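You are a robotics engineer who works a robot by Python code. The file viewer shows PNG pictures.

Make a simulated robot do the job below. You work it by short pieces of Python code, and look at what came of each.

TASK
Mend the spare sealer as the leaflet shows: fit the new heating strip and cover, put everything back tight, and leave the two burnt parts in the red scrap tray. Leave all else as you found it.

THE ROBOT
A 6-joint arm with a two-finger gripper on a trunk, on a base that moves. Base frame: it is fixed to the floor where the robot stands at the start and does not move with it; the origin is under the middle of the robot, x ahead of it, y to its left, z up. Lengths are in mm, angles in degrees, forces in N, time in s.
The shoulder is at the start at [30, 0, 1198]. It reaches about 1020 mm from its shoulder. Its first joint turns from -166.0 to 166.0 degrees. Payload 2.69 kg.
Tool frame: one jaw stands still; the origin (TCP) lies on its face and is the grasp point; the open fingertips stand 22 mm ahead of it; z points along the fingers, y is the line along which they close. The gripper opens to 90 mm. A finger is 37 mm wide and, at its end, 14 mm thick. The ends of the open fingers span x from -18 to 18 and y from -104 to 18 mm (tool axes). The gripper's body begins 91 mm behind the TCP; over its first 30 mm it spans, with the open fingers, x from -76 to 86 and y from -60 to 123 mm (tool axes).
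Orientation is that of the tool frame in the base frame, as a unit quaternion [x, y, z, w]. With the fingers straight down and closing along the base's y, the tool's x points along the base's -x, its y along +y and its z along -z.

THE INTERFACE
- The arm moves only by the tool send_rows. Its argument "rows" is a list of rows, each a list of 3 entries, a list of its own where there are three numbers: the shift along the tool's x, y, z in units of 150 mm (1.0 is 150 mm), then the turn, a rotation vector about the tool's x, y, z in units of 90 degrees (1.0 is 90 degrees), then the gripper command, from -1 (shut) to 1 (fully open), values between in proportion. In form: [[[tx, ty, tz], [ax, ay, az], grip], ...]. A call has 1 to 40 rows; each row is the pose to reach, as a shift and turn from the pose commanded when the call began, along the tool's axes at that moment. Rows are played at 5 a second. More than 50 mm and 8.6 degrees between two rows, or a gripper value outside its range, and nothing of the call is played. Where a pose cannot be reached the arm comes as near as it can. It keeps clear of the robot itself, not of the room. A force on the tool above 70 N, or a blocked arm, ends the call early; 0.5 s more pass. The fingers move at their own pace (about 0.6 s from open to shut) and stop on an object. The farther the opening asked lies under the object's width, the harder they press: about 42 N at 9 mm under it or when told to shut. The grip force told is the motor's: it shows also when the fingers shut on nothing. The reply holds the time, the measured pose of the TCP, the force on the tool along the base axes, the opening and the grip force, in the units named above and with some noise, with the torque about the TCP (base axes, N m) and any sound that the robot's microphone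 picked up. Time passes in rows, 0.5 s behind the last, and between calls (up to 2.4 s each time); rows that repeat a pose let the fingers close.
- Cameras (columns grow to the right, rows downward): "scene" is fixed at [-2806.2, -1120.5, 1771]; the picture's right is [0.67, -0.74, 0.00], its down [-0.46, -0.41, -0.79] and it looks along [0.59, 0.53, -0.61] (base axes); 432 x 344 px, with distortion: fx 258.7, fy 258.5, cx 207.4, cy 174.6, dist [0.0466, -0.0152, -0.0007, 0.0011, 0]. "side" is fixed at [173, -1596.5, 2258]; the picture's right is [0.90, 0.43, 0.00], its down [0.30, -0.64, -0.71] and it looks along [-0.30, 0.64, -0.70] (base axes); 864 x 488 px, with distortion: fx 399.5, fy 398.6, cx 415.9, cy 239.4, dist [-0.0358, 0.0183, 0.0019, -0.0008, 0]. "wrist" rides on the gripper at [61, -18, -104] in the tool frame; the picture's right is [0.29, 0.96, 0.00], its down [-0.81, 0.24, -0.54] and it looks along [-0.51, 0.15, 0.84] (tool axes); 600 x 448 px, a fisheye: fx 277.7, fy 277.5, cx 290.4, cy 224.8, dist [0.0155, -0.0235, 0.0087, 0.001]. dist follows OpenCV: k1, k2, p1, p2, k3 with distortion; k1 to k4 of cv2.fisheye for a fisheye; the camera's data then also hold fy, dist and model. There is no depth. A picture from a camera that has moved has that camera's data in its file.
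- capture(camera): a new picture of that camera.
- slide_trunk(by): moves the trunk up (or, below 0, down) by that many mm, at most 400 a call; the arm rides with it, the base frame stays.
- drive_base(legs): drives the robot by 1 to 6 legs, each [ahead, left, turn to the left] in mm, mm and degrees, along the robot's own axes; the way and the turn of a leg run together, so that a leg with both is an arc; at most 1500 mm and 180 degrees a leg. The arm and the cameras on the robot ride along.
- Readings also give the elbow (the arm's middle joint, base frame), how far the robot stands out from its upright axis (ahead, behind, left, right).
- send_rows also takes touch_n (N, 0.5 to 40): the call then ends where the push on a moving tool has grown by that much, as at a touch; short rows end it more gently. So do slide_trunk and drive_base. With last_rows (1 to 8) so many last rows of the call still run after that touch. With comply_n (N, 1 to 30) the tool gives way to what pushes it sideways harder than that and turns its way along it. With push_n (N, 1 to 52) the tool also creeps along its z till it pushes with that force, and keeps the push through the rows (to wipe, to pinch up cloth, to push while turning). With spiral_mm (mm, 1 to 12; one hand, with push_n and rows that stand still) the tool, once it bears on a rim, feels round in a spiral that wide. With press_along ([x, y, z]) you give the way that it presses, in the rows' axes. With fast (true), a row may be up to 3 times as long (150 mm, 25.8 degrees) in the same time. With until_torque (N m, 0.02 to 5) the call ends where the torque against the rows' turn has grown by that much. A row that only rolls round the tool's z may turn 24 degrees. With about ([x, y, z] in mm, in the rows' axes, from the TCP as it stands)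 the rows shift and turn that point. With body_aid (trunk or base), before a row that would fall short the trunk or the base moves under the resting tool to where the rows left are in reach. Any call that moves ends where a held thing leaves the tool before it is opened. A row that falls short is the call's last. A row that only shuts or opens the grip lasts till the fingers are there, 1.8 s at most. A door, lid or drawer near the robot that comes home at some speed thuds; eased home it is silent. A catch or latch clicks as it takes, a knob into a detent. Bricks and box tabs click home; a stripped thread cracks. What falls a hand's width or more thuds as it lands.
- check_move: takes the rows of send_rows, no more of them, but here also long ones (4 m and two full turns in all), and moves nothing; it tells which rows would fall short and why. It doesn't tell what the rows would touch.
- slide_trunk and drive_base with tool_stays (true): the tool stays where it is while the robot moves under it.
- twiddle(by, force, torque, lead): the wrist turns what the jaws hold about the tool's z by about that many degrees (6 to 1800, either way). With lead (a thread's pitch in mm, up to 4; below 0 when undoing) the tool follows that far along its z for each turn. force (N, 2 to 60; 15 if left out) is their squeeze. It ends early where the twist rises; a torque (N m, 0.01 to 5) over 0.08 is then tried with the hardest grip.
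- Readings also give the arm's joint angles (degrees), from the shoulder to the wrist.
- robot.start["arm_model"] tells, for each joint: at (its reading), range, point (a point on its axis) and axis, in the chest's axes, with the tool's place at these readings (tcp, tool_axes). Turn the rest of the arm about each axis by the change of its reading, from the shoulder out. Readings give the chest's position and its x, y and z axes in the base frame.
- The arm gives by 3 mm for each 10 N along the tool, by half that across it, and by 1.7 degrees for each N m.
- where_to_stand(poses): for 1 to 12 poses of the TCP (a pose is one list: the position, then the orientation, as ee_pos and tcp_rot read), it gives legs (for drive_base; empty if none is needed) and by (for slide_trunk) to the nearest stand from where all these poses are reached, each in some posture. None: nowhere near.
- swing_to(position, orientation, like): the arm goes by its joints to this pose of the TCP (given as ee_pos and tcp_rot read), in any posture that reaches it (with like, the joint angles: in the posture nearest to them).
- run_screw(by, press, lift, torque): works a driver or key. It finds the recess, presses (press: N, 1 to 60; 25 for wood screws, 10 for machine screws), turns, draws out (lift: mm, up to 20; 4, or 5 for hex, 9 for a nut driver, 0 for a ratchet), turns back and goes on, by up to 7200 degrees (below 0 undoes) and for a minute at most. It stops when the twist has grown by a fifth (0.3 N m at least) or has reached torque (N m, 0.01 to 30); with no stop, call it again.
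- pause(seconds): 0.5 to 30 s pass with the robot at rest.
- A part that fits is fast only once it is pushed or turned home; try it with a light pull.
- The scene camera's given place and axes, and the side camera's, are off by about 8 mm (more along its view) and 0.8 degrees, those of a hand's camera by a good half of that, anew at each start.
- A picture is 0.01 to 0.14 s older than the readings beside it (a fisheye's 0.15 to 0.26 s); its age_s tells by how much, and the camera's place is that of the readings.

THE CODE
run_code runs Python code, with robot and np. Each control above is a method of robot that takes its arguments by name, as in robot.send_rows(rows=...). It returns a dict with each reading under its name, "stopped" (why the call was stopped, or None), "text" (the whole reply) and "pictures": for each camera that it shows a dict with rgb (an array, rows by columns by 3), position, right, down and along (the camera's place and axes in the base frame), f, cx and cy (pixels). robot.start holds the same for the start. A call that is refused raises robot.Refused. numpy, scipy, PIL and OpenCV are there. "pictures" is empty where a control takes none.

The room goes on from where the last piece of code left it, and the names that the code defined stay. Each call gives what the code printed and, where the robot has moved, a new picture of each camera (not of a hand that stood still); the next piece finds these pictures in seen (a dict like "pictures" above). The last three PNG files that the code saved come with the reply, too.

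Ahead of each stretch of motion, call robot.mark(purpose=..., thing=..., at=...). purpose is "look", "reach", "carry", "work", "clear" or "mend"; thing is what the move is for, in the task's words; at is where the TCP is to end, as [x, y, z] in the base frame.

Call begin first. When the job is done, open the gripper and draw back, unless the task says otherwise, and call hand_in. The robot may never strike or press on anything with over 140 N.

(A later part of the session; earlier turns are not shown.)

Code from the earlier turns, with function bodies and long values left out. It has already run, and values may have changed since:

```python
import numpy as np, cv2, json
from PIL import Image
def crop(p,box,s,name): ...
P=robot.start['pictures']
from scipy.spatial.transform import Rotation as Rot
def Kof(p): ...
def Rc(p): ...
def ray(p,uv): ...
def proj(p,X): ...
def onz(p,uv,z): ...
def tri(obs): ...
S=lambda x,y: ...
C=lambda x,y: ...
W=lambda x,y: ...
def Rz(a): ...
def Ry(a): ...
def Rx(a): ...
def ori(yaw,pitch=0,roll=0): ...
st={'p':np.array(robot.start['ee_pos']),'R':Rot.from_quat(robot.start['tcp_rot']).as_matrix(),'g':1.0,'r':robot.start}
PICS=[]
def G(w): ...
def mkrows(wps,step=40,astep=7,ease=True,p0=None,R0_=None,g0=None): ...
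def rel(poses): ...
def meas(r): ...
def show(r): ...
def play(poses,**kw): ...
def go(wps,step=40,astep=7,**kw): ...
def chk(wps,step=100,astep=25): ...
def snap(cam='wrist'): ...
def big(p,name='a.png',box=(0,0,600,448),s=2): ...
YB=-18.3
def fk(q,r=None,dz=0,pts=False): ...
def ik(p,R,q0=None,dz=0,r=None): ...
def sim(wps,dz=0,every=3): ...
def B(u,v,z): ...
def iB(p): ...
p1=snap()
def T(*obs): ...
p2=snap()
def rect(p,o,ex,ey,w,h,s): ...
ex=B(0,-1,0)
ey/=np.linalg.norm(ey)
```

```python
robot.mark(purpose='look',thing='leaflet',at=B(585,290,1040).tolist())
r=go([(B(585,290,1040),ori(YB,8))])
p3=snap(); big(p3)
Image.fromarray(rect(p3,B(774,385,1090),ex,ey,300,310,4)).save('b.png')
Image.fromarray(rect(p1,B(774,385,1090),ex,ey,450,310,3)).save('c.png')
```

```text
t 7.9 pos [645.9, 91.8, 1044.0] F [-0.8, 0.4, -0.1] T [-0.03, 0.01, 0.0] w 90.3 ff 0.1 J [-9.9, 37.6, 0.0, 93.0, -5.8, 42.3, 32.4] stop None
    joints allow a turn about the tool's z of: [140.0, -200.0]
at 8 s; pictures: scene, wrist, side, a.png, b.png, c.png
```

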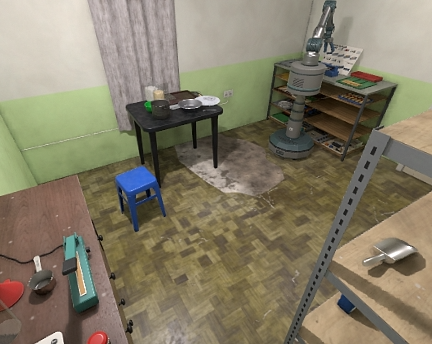

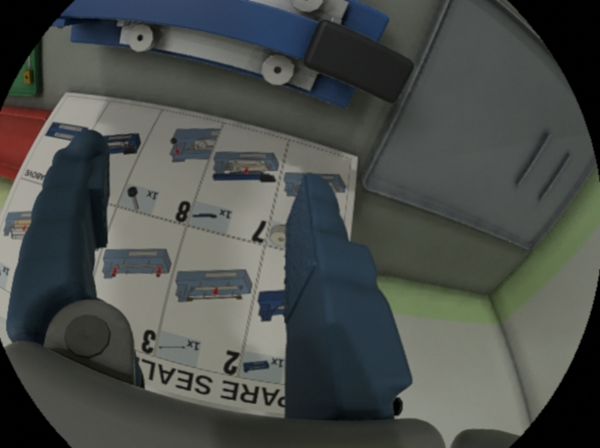

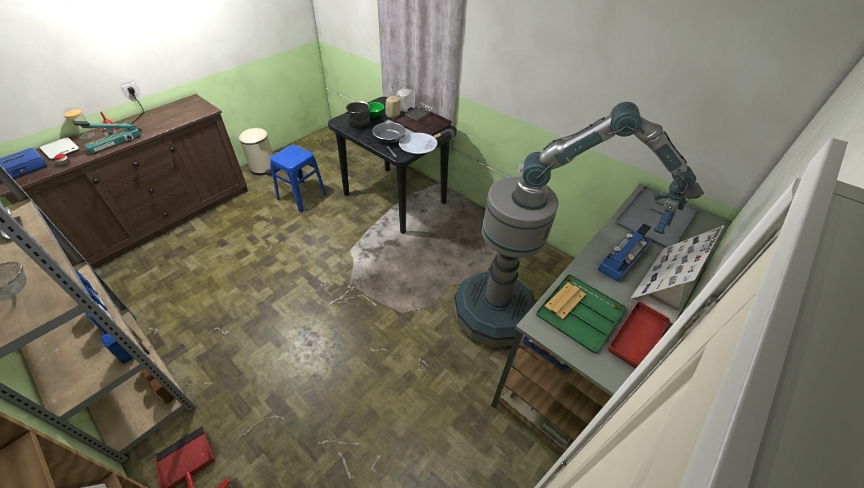

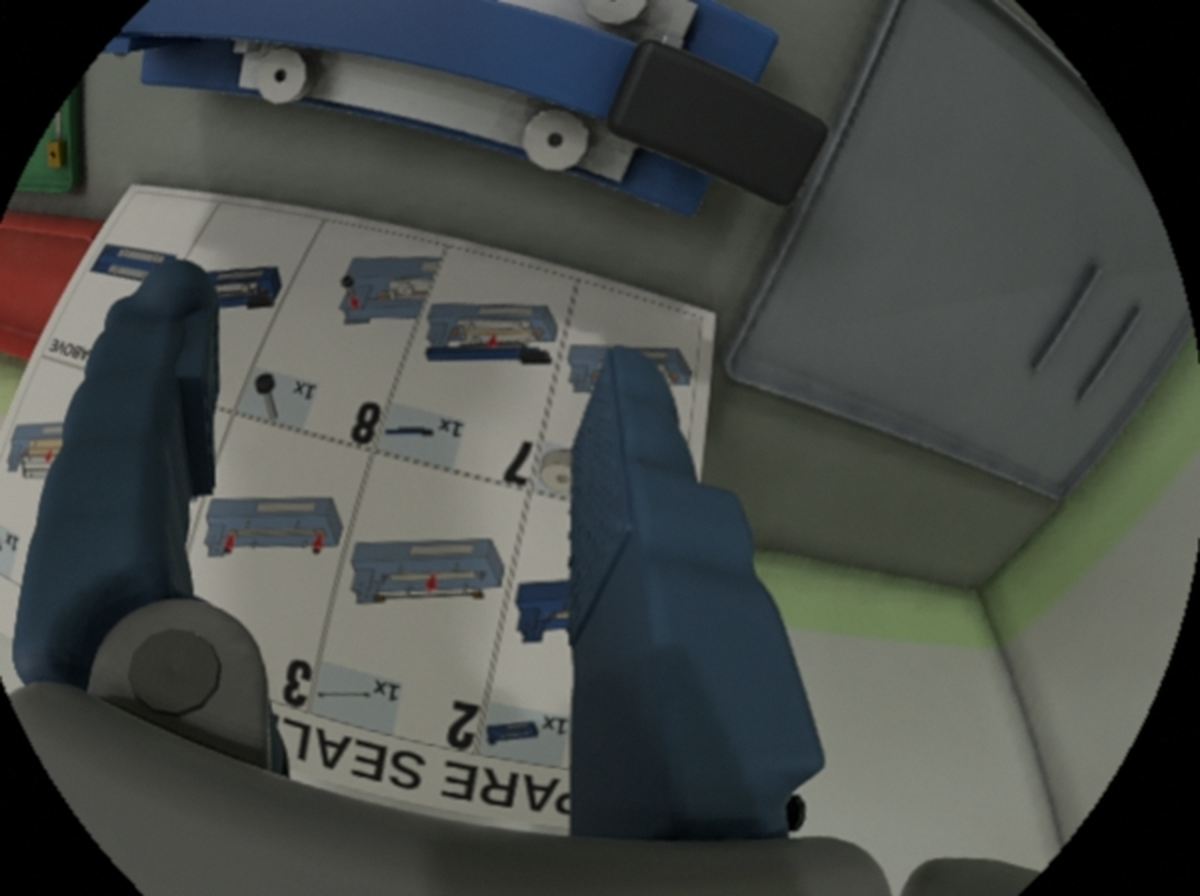

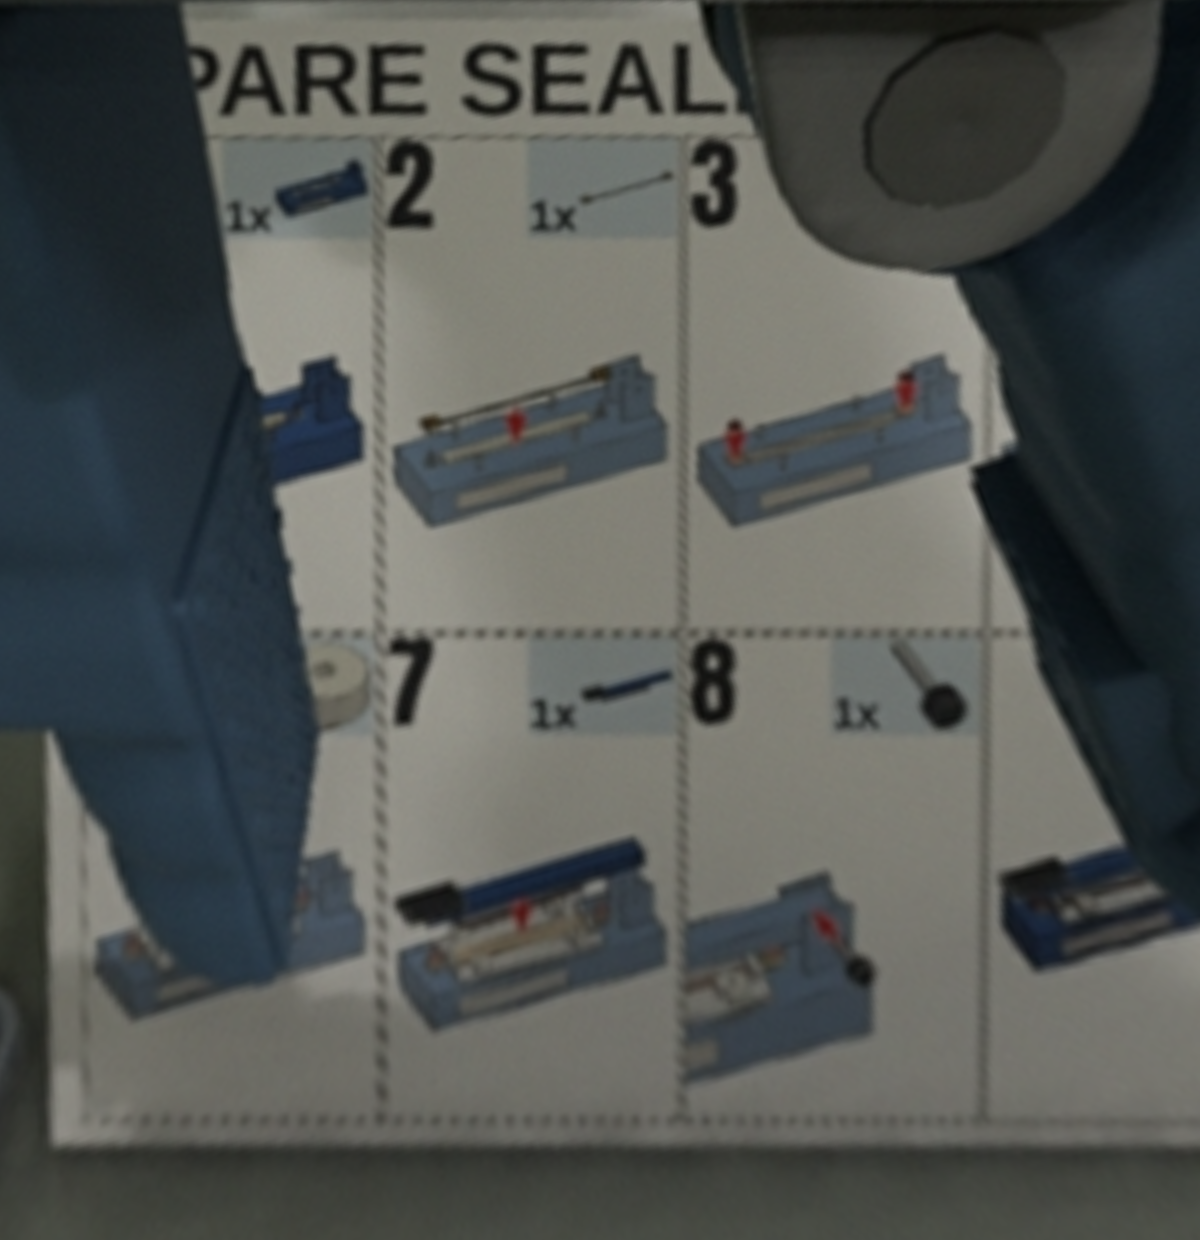

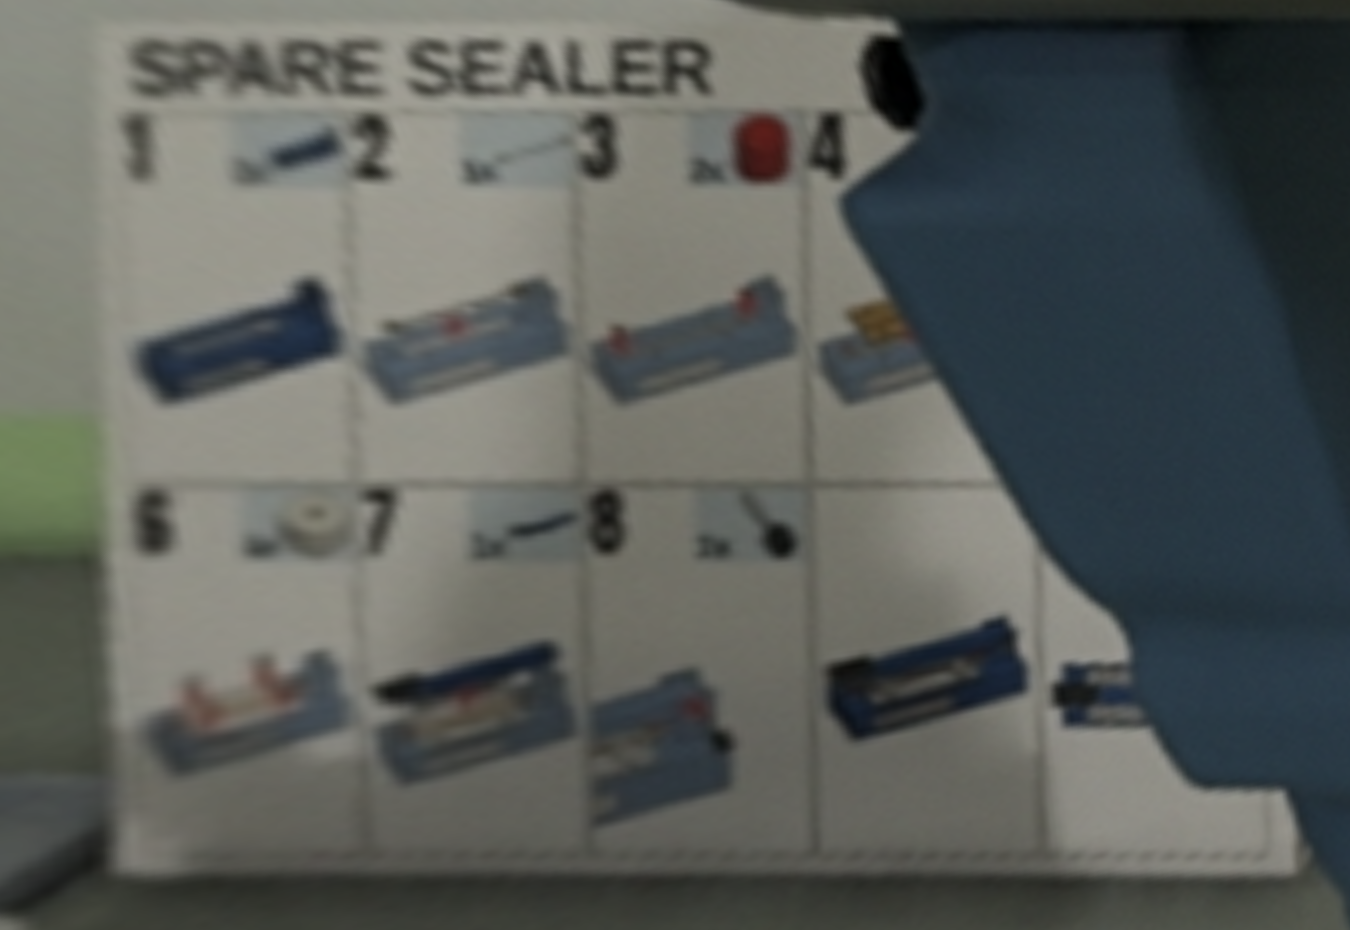

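```python
rs=[robot.capture(camera='wrist') for i in range(6)]
print(rs[0].keys()); print(rs[0]['text'])
for r_ in rs:
    p=r_['pictures']['wrist']; print(r_.get('clock'),r_.get('ee_pos'),r_.get('tcp_rot'),p['position'],p['along'],p['right'],p['age_s'])
print(st['r']['text'])
pm,Rm=meas(st['r']); print(np.degrees(Rot.from_matrix(Rm@st['R'].T).as_rotvec()),pm-st['p'])
for p in (p1,p2,p3):
    t,R=p['tcp']; print(R.T@(p['position']-t),(R.T@Rc(p)).T.ravel().round(4).tolist())
print(np.std([r_['pictures']['wrist']['rgb'].astype(float) for r_ in rs],axis=0).mean())
```

```text
dict_keys(['stopped', 'text', 'taken', 'pictures'])
taken
None None None [ 569.1   96.2 1139.2] [ 0.64 -0.05 -0.77] [ 0.03  1.   -0.04] 0.215
None None None [ 569.1   96.2 1139.2] [ 0.64 -0.05 -0.77] [ 0.03  1.   -0.04] 0.215
None None None [ 569.1   96.2 1139.2] [ 0.64 -0.05 -0.77] [ 0.03  1.   -0.04] 0.215
None None None [ 569.1   96.2 1139.2] [ 0.64 -0.05 -0.77] [ 0.03  1.   -0.04] 0.215
None None None [ 569.1   96.2 1139.2] [ 0.64 -0.05 -0.77] [ 0.03  1.   -0.04] 0.215
None None None [ 569.1   96.2 1139.2] [ 0.64 -0.05 -0.77] [ 0.03  1.   -0.04] 0.215
clock: 7.9
ee_pos: [645.9, 91.8, 1044.0]
tcp_rot: [0.159, 0.985, -0.012, 0.069]
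force: [-0.8, 0.4, -0.1]
wrist_torque: [-0.03, 0.01, 0.0]
grip_width: 90.3
finger_force: 0.1
joint angles: [-9.9, 37.6, 0.0, 93.0, -5.8, 42.3, 32.4]
elbow: [304.4, 47.3, 1494.9]
joints allow a turn about the tool's z of: [140.0, -200.0]
trunk travel left (down, up): [-267.0, 273.0]
robot x, y, heading: [1.1, 1.8, 0.2]
stands out: [751.0, 270.0, 270.0, 270.0]
chest position: [4.7, 1.5, 1198.6]
chest axes: [[1.0, 0.0001, -0.0034], [-0.0001, 1.0, -0.0005], [0.0034, 0.0005, 1.0]]
[-0.1   0.   -0.05] [-0.57  0.15  4.  ]
[  59.11  -17.28 -103.58] [0.2911, 0.9567, -0.0011, -0.808, 0.2453, -0.5355, -0.5121, 0.1567, 0.8445]
[  62.25  -19.23 -102.61] [0.2892, 0.9573, -0.0016, -0.8074, 0.243, -0.5376, -0.5142, 0.1566, 0.8433]
[  60.26  -20.16 -104.61] [0.2876, 0.9577, 0.0018, -0.8093, 0.2441, -0.5343, -0.5121, 0.1522, 0.8453]
2.8879356133101575
at 8 s; pictures: none, as the robot has not moved
```

```python
print(st['r']['pictures'].keys())
for nm,p in [('seen',seen['wrist']),('p3',p3)]+([('reply',st['r']['pictures']['wrist'])] if 'wrist' in st['r']['pictures'] else []):
    print(nm,p['position'],np.array(Rc(p)).T.round(4).tolist(),p['age_s'])
p=P['wrist'];t,R=meas(robot.start);print(R.T@(p['position']-t),(R.T@Rc(p)).T.round(4).tolist())
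a,Bm=fk(st['r']['joint angles']);print(a,np.degrees(Rot.from_matrix(Bm@Rm.T).as_rotvec()))
def snap(cam='wrist',n=8):
    ps=[robot.capture(camera=cam)['pictures'][cam] for i in range(n)]
    p=dict(ps[-1]); p['rgb']=np.mean([q['rgb'] for q in ps],axis=0).round().astype(np.uint8)
    p['tcp']=meas(st['r']); p['cmd']=(st['p'].copy(),st['R'].copy()); PICS.append(p); return p
p3=snap(n=12)
big(p3,'a.png',(20,0,440,140),3); big(p2,'b.png',(220,0,600,200),3.5); big(p1,'c.png',(390,120,600,300),6)
```

```text
dict_keys([])
seen [ 569.1   96.2 1139.2] [[0.0313, 0.9985, -0.0436], [0.767, 0.004, 0.6417], [0.6409, -0.0536, -0.7657]] 0.215
p3 [ 569.1   96.2 1139.2] [[0.0313, 0.9985, -0.0436], [0.767, 0.004, 0.6417], [0.6409, -0.0536, -0.7657]] 0.215
[  61.11  -17.69 -102.91] [[0.288, 0.9577, 0.0021], [-0.8075, 0.2441, -0.5369], [-0.5147, 0.1529, 0.8437]]
[ 645.57   94.41 1045.44] [-0.14 -0.07 -0.1 ]
at 8 s; pictures: a.png, b.png, c.png
```

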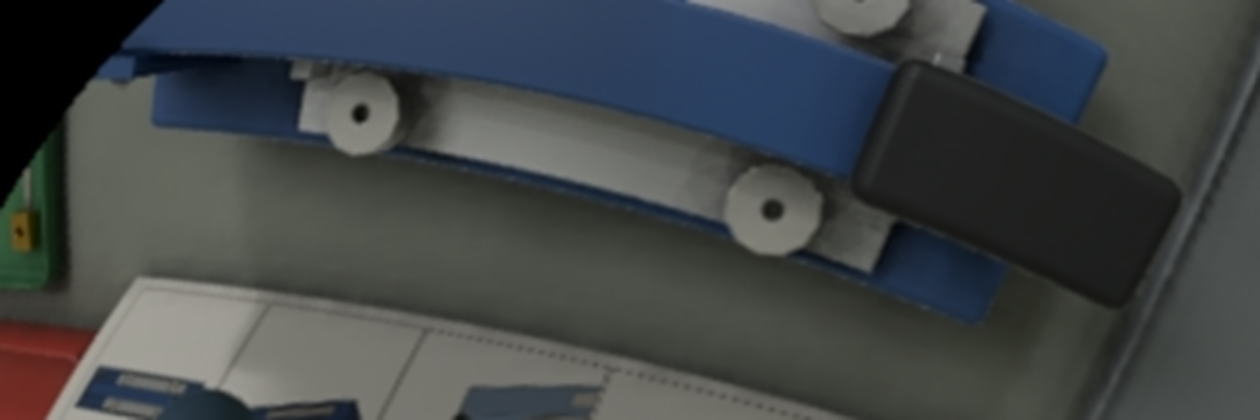

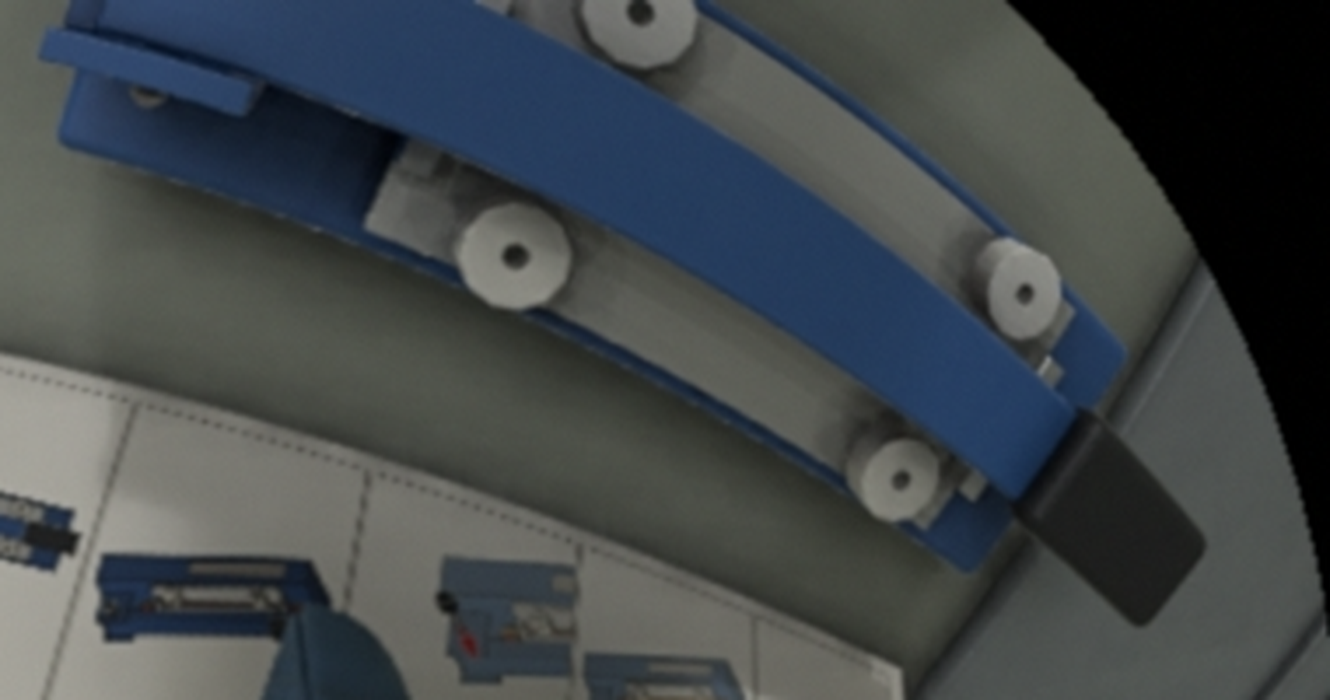

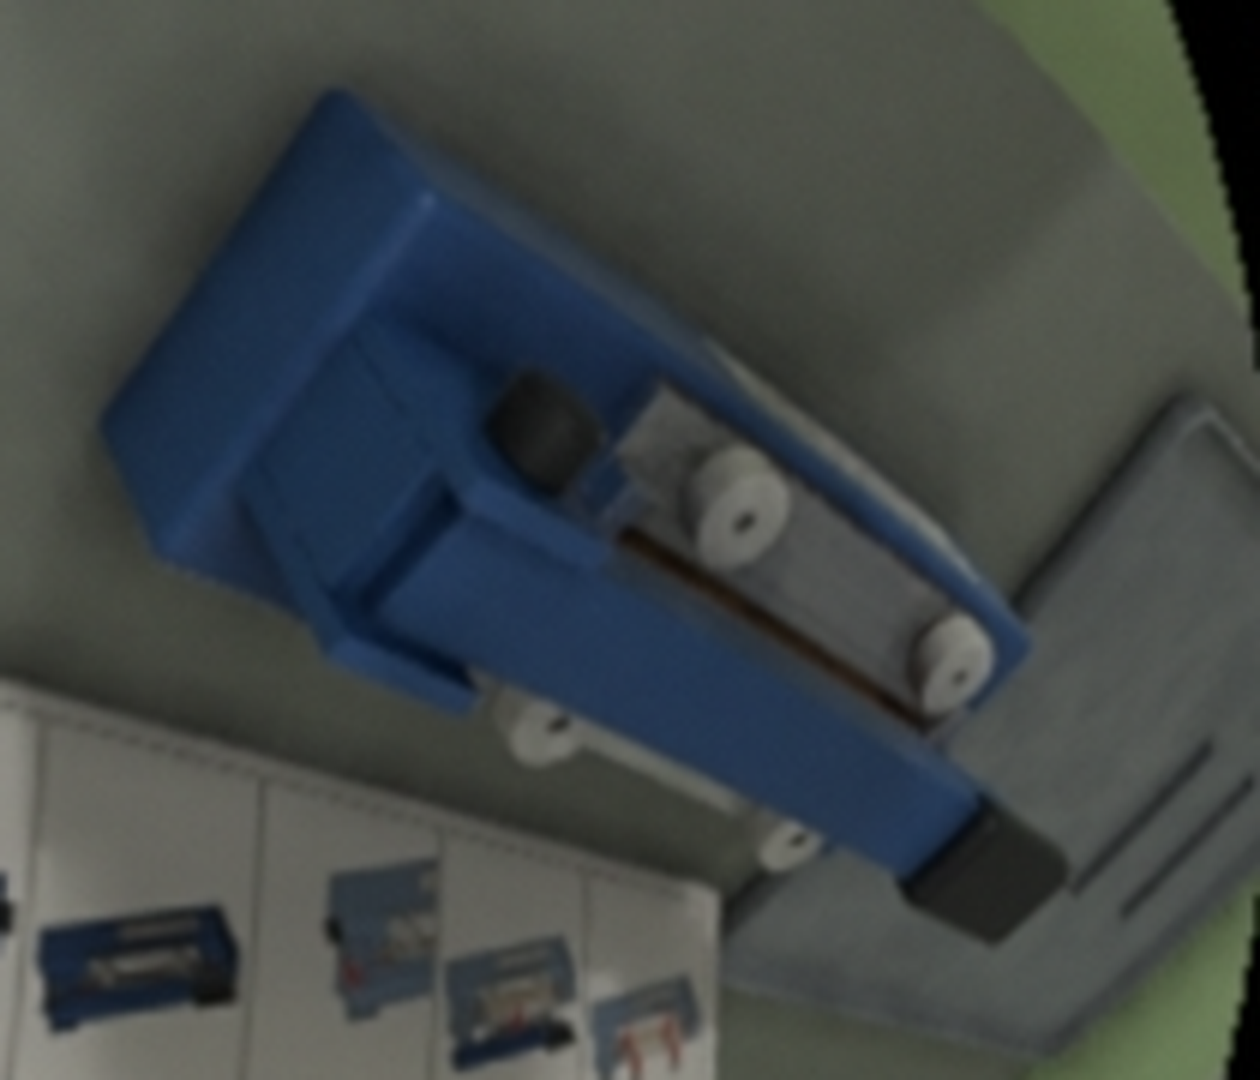

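```python
def cv(x0,y0,s): return lambda x,y:(x0+(x+.5)/s-.5,y0+(y+.5)/s-.5)
A3=cv(20,0,3);A2=cv(220,0,3.5);A1=cv(390,120,6);W=cv(0,0,2)
F={}
F['nNR']=[(p1,A1(743,522)),(p2,A2(641,11))]
F['nNL']=[(p1,A1(959,677)),(p2,A2(1024,292))]
F['nFR']=[(p1,A1(560,722)),(p2,A2(515,256)),(p3,A3(360,113))]
F['nFL']=[(p1,A1(797,839)),(p2,A2(900,479)),(p3,A3(772,209))]
F['cheekFR']=[(p1,A1(330,657)),(p2,A2(40,60))]
F['cheekFL']=[(p1,A1(468,713)),(p2,A2(248,115))]
F['bodyFR']=[(p1,A1(160,556)),(p2,A2(60,143)),(p3,A3(152,123))]
F['bodyFL']=[(p2,A2(972,572)),(p3,A3(977,323))]
F['bodyNL']=[(p1,A1(1031,640)),(p2,A2(1127,350)),(p3,A3(1106,52))]
F['handleF']=[(p1,A1(995,942)),(p2,A2(1143,627)),(p3,A3(1120,307))]
F['handleN']=[(p1,A1(1068,875)),(p2,A2(1206,545)),(p3,A3(1181,195))]
F['frameFR']=[(p2,A2(365,228)),(p3,A3(300,128))]
F['frameFL']=[(p2,A2(925,528)),(p3,A3(874,271))]
F['leafBR']=[(p1,W(697,445)),(p2,W(376,190)),(p3,W(133,185))]
F['leafBL']=[(p1,W(1020,535)),(p2,W(955,380)),(p3,W(715,313))]
F['stripF']=[(p2,W(248,138)),(p3,A3(19,231))]
F['grayFR']=[(p2,W(958,440)),(p3,W(727,375))]
F['grayFL']=[(p2,W(1143,517)),(p3,W(1059,498))]
for k,v in F.items(): print(k,end=' '); T(*v)
```

```text
nNR [476.  133.2 899.9] [ 0.6 -0.2] [-1.   0.7]
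nNL [483.3 260.5 900.3] [ 0.3 -0. ] [-0.5  0.2]
nFR [542.3 128.9 899.4] [ 0.6 -0.4] [-0.4 -0.7] [-0.3  1.4]
nFL [550.4 258.3 898.2] [ 0.8 -0.8] [-0.1  0. ] [-1.2  1.8]
cheekFR [527.1  21.5 930.5] [ 0.1 -0.1] [-0.2  0.2]
cheekFL [528.8  62.9 930.5] [ 0.2 -0.1] [-0.3  0.4]
bodyFR [551.3  16.9 874.8] [ 0.8 -0.4] [-0.9 -1. ] [0.1 1.4]
bodyFL [569.  330.8 872. ] [ 0.2 -0.3] [-0.2  0.4]
bodyNL [470.2 336.5 871.4] [ 0.9 -0.3] [-0.4 -0.1] [-0.9  1.2]
handleF [539.2 350.4 930.8] [ 0.6 -0.3] [-0.1 -0.4] [-1.   1.6]
handleN [505.5 352.  931.5] [ 1.1 -0.7] [-0.2  0.4] [-2.   1.7]
frameFR [550.2  96.5 884.1] [ 0.4 -1.1] [-0.2  1. ]
frameFL [562.2 293.1 880.1] [ 0.3 -0.7] [-0.3  0.8]
leafBR [634.5 -38.4 825.1] [ 0.8 -0.7] [-1. -0.] [0.1 0.8]
leafBL [634.  380.3 822.1] [ 0.2 -0. ] [-0.2  0. ] [-0.   0.1]
stripF [ 607.5 -118.3  840. ] [ 0.1 -0.5] [-0.1  0.4]
grayFR [662.9 395.7 849.5] [ 0.7 -1.7] [-0.8  2.2]
grayFL [652.  755.6 859.7] [-0.2  0.5] [ 0.2 -0.7]
at 8 s; pictures: none, as the robot has not moved
```

```python
Rcs=[p['tcp'][1].T@Rc(p) for p in (p1,p2,p3)]+[meas(robot.start)[1].T@Rc(P['wrist'])]
RC0=Rot.from_matrix(Rcs).mean().as_matrix(); TC0=np.array([61,-18.,-104])
print(RC0.T.round(4))
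def toolcam(p,tc=None,rc=None):
    q=dict(p); q['position']=TC0 if tc is None else tc; r_=RC0 if rc is None else rc
    q['right'],q['down'],q['along']=r_.T; return q
def draw(p,segs,name,box=(0,0,600,448),s=2,gain=1,pts=()):
    im=np.array(Image.fromarray(p['rgb']).crop(box).resize((int((box[2]-box[0])*s),int((box[3]-box[1])*s)),Image.BICUBIC))
    if gain!=1: im=(255*(im/255.)**(1/gain)).astype(np.uint8)
    im=np.ascontiguousarray(im)
    cols=[(255,255,0),(255,0,255),(0,255,255),(0,255,0),(255,60,60)]
    for k,sg in enumerate(segs):
        sg=np.array(sg,float); X=np.vstack([np.linspace(sg[i],sg[i+1],8) for i in range(len(sg)-1)])
        uv=(proj(p,X)-box[:2]+.5)*s-.5
        cv2.polylines(im,[np.round(uv*16).astype(np.int32)],False,cols[k%5],1,cv2.LINE_AA,4)
    for X in pts:
        uv=(proj(p,X)-box[:2]+.5)*s-.5
        cv2.drawMarker(im,tuple(int(round(c)) for c in uv),(255,0,0),cv2.MARKER_CROSS,10,1)
    Image.fromarray(im).save(name)
q=toolcam(p1)
draw(q,[[(18.5,0,-30),(18.5,0,22),(-18.5,0,22),(-18.5,0,-30)],[(18.5,0,0),(-18.5,0,0)],[(18.5,-90,-30),(18.5,-90,22),(-18.5,-90,22),(-18.5,-90,-30)],[(0,0,22),(0,14,22)]],'a.png',(0,100,420,420),3,1.6)
draw(q,[],'b.png',(260,160,400,340),6,1.8)
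```

```text
[[ 0.29  0.96  0.  ]
 [-0.81  0.24 -0.54]
 [-0.51  0.15  0.84]]
at 8 s; pictures: a.png, b.png
```

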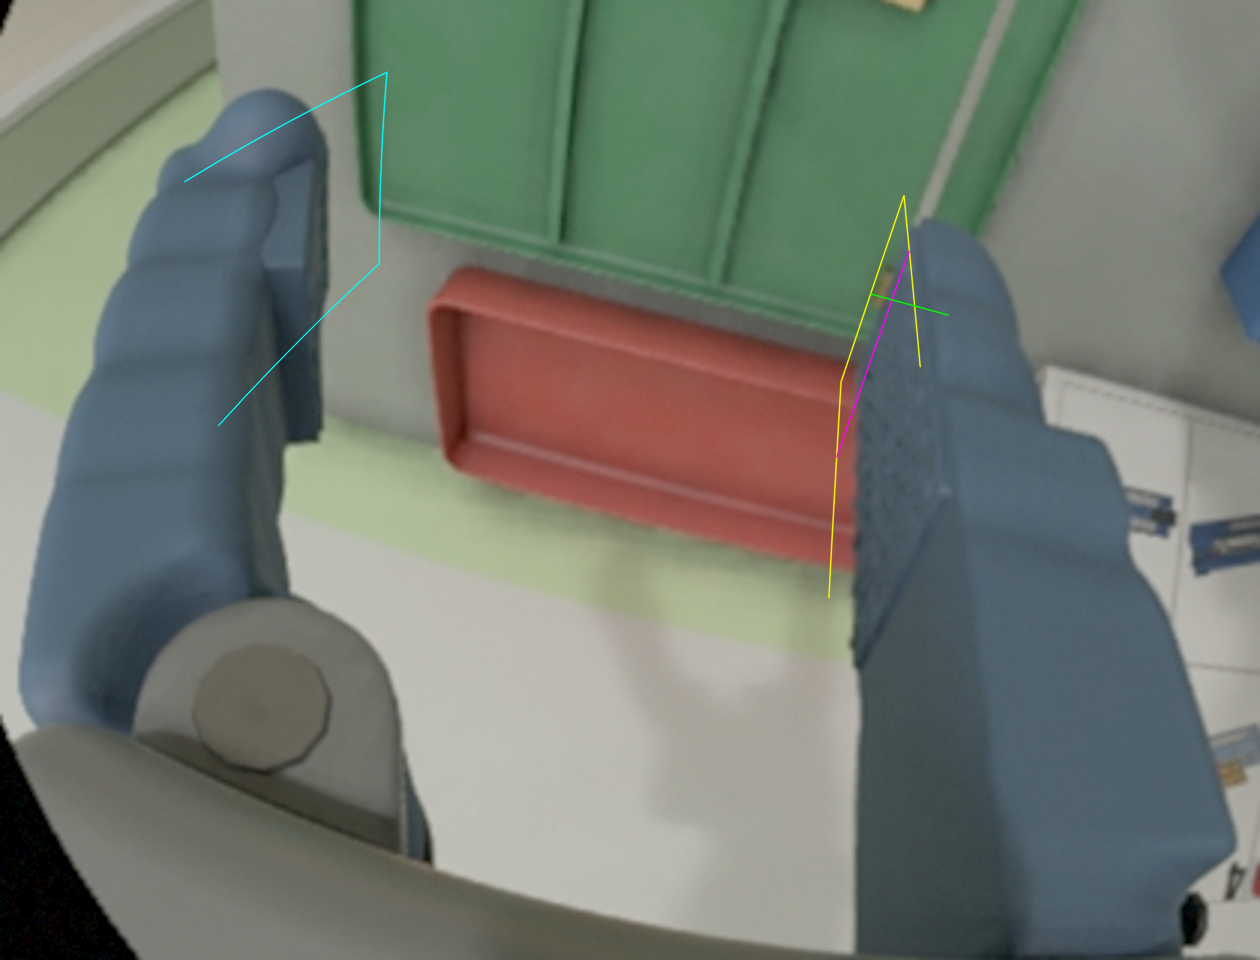

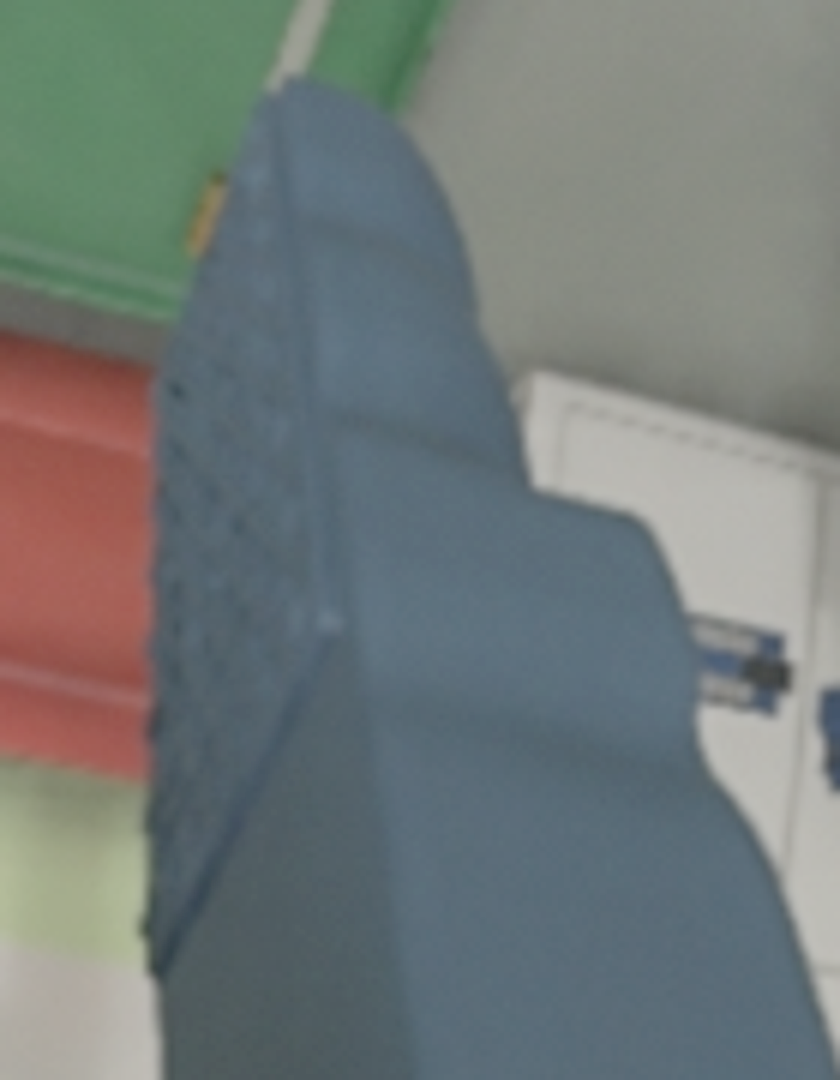

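```python
YS=YB-3.35; OS=B(513,195.2,0)
def Sf(a,b,z): return OS+Rz(YS)@np.array([a,b,z],float)
def iS(p): return (np.array(p,float)-OS)@Rz(YS)
def sync(w=1.0):
    pm,Rm=meas(st['r']); st['p']=st['p']+(pm-st['p'])*w
sync()
robot.mark(purpose='reach',thing='hinge pin',at=Sf(-45,-140,920).tolist())
r=go([(Sf(-35,10,1000),ori(YS),G(55))])
p4=snap(); big(p4); print(iS(r['ee_pos']))
```

```text
t 9.2 pos [516.3, 48.3, 998.0] F [-0.2, -0.9, 0.4] T [0.01, -0.01, -0.01] w 54.8 ff 0.2 J [-5.8, 30.8, 0.0, 115.1, -0.5, 33.5, 27.7] stop None
    joints allow a turn about the tool's z of: [140.0, -200.0]
[-38.66  10.53 998.  ]
at 9 s; pictures: scene, wrist, side, a.png
```

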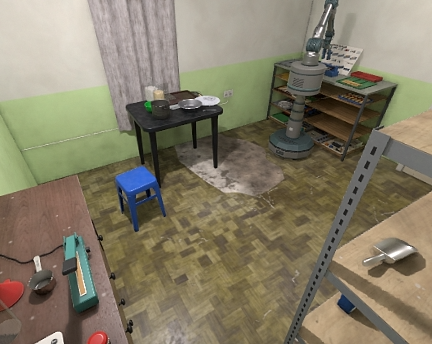

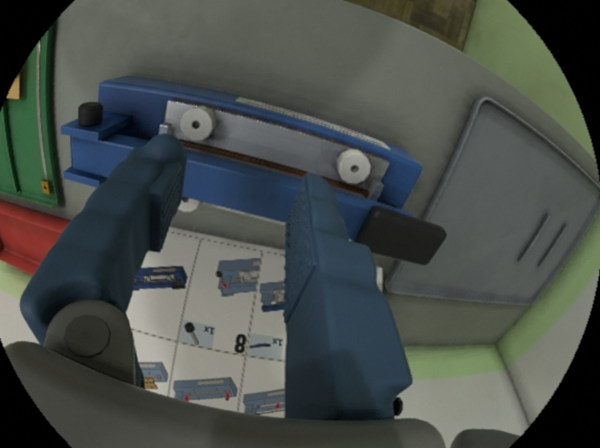

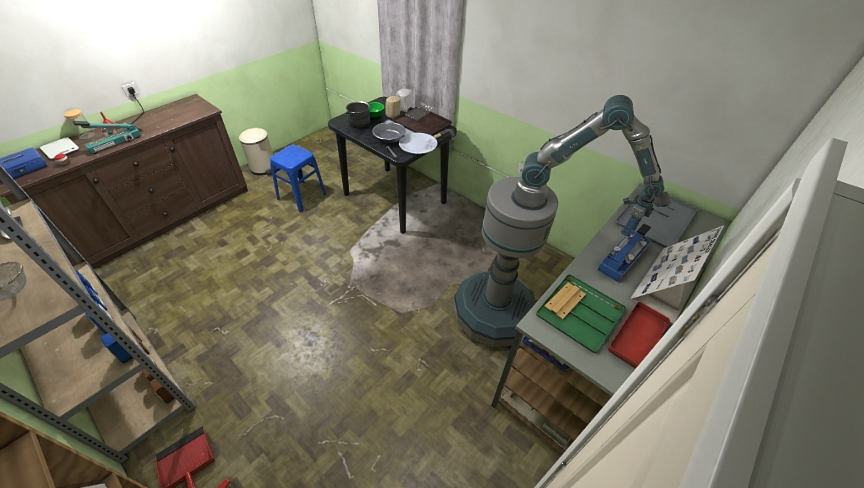

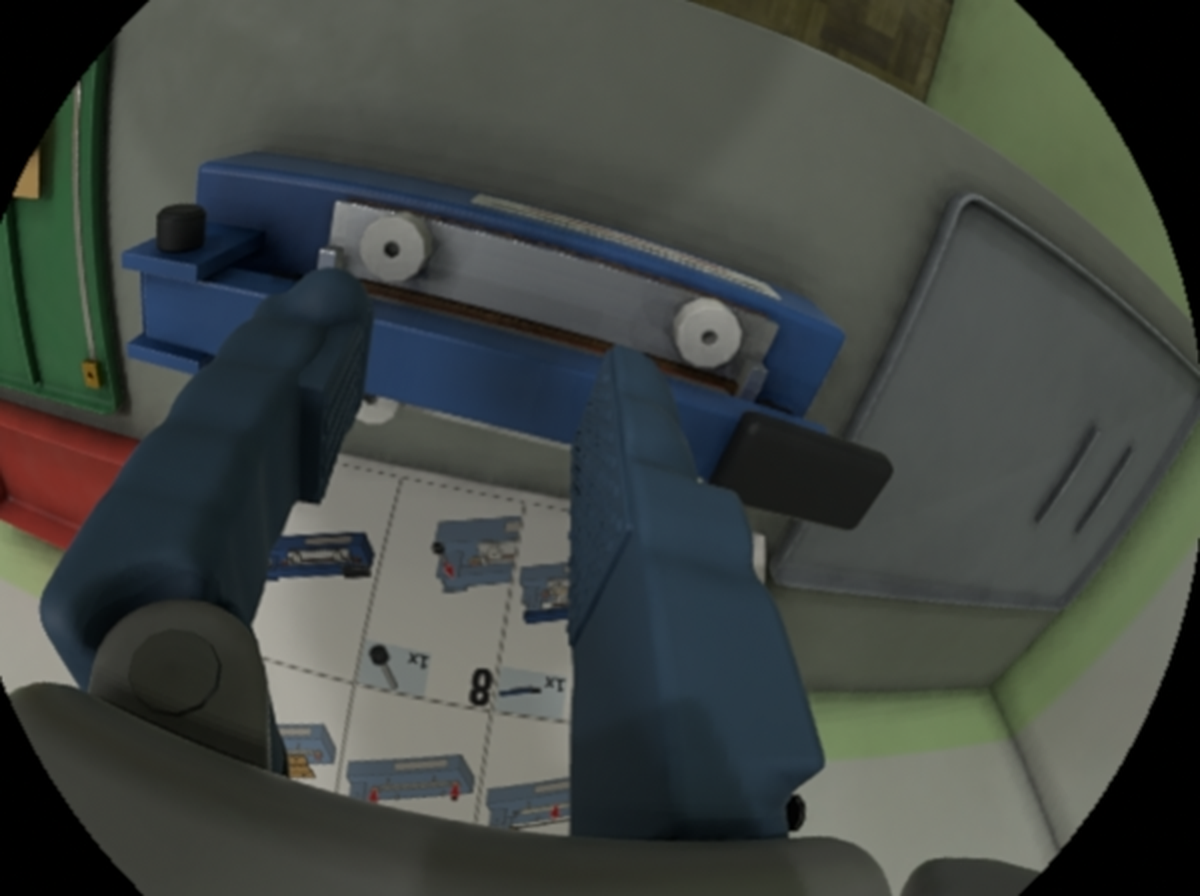

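```python
def T(*obs):
    X,e=tri(obs); print(iS(X).round(1),' '.join(str(x) for x in e)); return X
F['nNR'].append((p4,W(392,248)));F['nNL'].append((p4,W(709,337)))
F['cheekFR'].append((p4,W(128,353)))
F['bodyNL'].append((p4,W(843,335)))
F['handleF'].append((p4,W(853,530)));F['handleN'].append((p4,W(893,468)))
F['stripF'].append((p4,W(91,375)))
F['grayFR'].append((p4,W(768,583)));F['grayFL'].append((p4,W(1061,610)))
F['knob']=[(p1,A1(545,430)),(p4,W(181,228))]
F['cheekNR']=[(p1,A1(462,487)),(p4,W(124,257))]
F['cheekNL']=[(p1,A1(614,543)),(p4,W(198,266))]
F['bodyNR']=[(p1,A1(430,195)),(p4,W(200,168))]
F['bodyNRb']=[(p1,A1(335,88)),(p4,W(255,152))]
F['frameNR']=[(p1,A1(660,385)),(p4,W(336,202))]
F['grayNR']=[(p1,A1(1188,393)),(p4,W(965,193))]
F['rib1F']=[(p1,A1(1075,892)),(p3,W(1035,370)),(p4,W(1038,521))]
F['rib1N']=[(p1,A1(1212,745)),(p3,W(1097,266)),(p4,W(1095,428))]
F['rib2F']=[(p1,A1(1125,915)),(p3,W(1080,398)),(p4,W(1078,531))]
F['rib2N']=[(p1,A1(1255,780)),(p3,W(1137,309)),(p4,W(1130,449))]
for k,v in F.items(): print(k,end=' '); T(*v)
draw(p4,[],'a.png',(50,65,230,205),6,1.5); draw(p4,[],'b.png',(300,100,460,270),6,1.5)
Image.fromarray(rect(p4,B(730,300,985),ex,ey,260,200,5)).save('c.png')
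```

```text
nNR [-35.3 -64.5 899. ] [ 1.1 -1.9] [-0.8 -1.7] [0.1 5.4]
nNL [-35.3  63.5 899. ] [ 0.7 -1.4] [-0.3 -1.7] [-0.1  5.1]
nFR [ 33.1 -64.5 899.4] [ 0.6 -0.4] [-0.4 -0.7] [-0.3  1.4]
nFL [ 33.7  65.2 898.2] [ 0.8 -0.8] [-0.1  0. ] [-1.2  1.8]
cheekFR [  22.  -173.9  930. ] [ 0.5 -2.1] [-0.8 -3.2] [0.7 5.2]
cheekFL [  23.5 -131.1  930.5] [ 0.2 -0.1] [-0.3  0.4]
bodyFR [  48.6 -175.7  874.8] [ 0.8 -0.4] [-0.9 -1. ] [0.1 1.4]
bodyFL [ 48.  138.6 872. ] [ 0.2 -0.3] [-0.2  0.4]
bodyNL [-51.8 137.7 870.6] [ 0.8 -1.1] [-0.9 -1.4] [-1.7 -0. ] [1.8 3.8]
handleF [ 16.6 156.8 929. ] [ 0.5 -1.2] [-0.5 -1.6] [-0.9  0.5] [0.9 3.9]
handleN [-17.7 156.8 929.2] [ 1. -2.] [-0.7 -1.3] [-1.7  0.4] [0.9 5.7]
frameFR [ 43.  -96.4 884.1] [ 0.4 -1.1] [-0.2  1. ]
frameFL [ 43.4 100.6 880.1] [ 0.3 -0.7] [-0.3  0.8]
leafBR [ 135.  -226.1  825.1] [ 0.8 -0.7] [-1. -0.] [0.1 0.8]
leafBL [109.9 191.8 822.1] [ 0.2 -0. ] [-0.2  0. ] [-0.   0.1]
stripF [ 114.5 -315.1  831.2] [-1.1 -1.8] [ 1.3 -0.5] [-0.2  2.1]
grayFR [139.8 210.9 839.8] [-1.7 -4.8] [-1.4 -0.3] [3.4 5.1]
grayFL [111.  598.4 841.8] [-1.4 -1.2] [ 0.8 -1.6] [1.  2.5]
knob [ -33.7 -153.6  916. ] [ 1.1 -2.3] [-0.8  3.6]
cheekNR [ -21.6 -175.3  929.2] [ 1.4 -3.3] [-1.   4.7]
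cheekNL [ -25.5 -133.5  930.1] [ 0.9 -1.9] [-0.7  3.2]
bodyNR [ -51.1 -176.1  874.8] [ 0.9 -1.7] [-0.5  2.4]
bodyNRb [ -52.6 -175.5  825.6] [ 1.2 -2.2] [-0.7  3.1]
frameNR [-46.3 -98.2 882.5] [ 1.  -1.8] [-0.8  3.2]
grayNR [-150.3  195.1  827.6] [ 1.2 -1. ] [-1.6  2.5]
rib1F [ 32.7 462.6 818.8] [ 0.2 -1.4] [-0.6 -0.8] [0.6 2.7]
rib1N [-67.9 447.5 822.9] [ 0.7 -1.4] [-1.5 -0.7] [0.7 3. ]
rib2F [ 26.9 540.6 820. ] [ 0.4 -1.3] [-0.7 -0.4] [0.4 2.4]
rib2N [-71.5 526.4 823.5] [ 0.3 -1.1] [-0.9 -0.8] [0.7 2.5]
at 9 s; pictures: a.png, b.png, c.png
```

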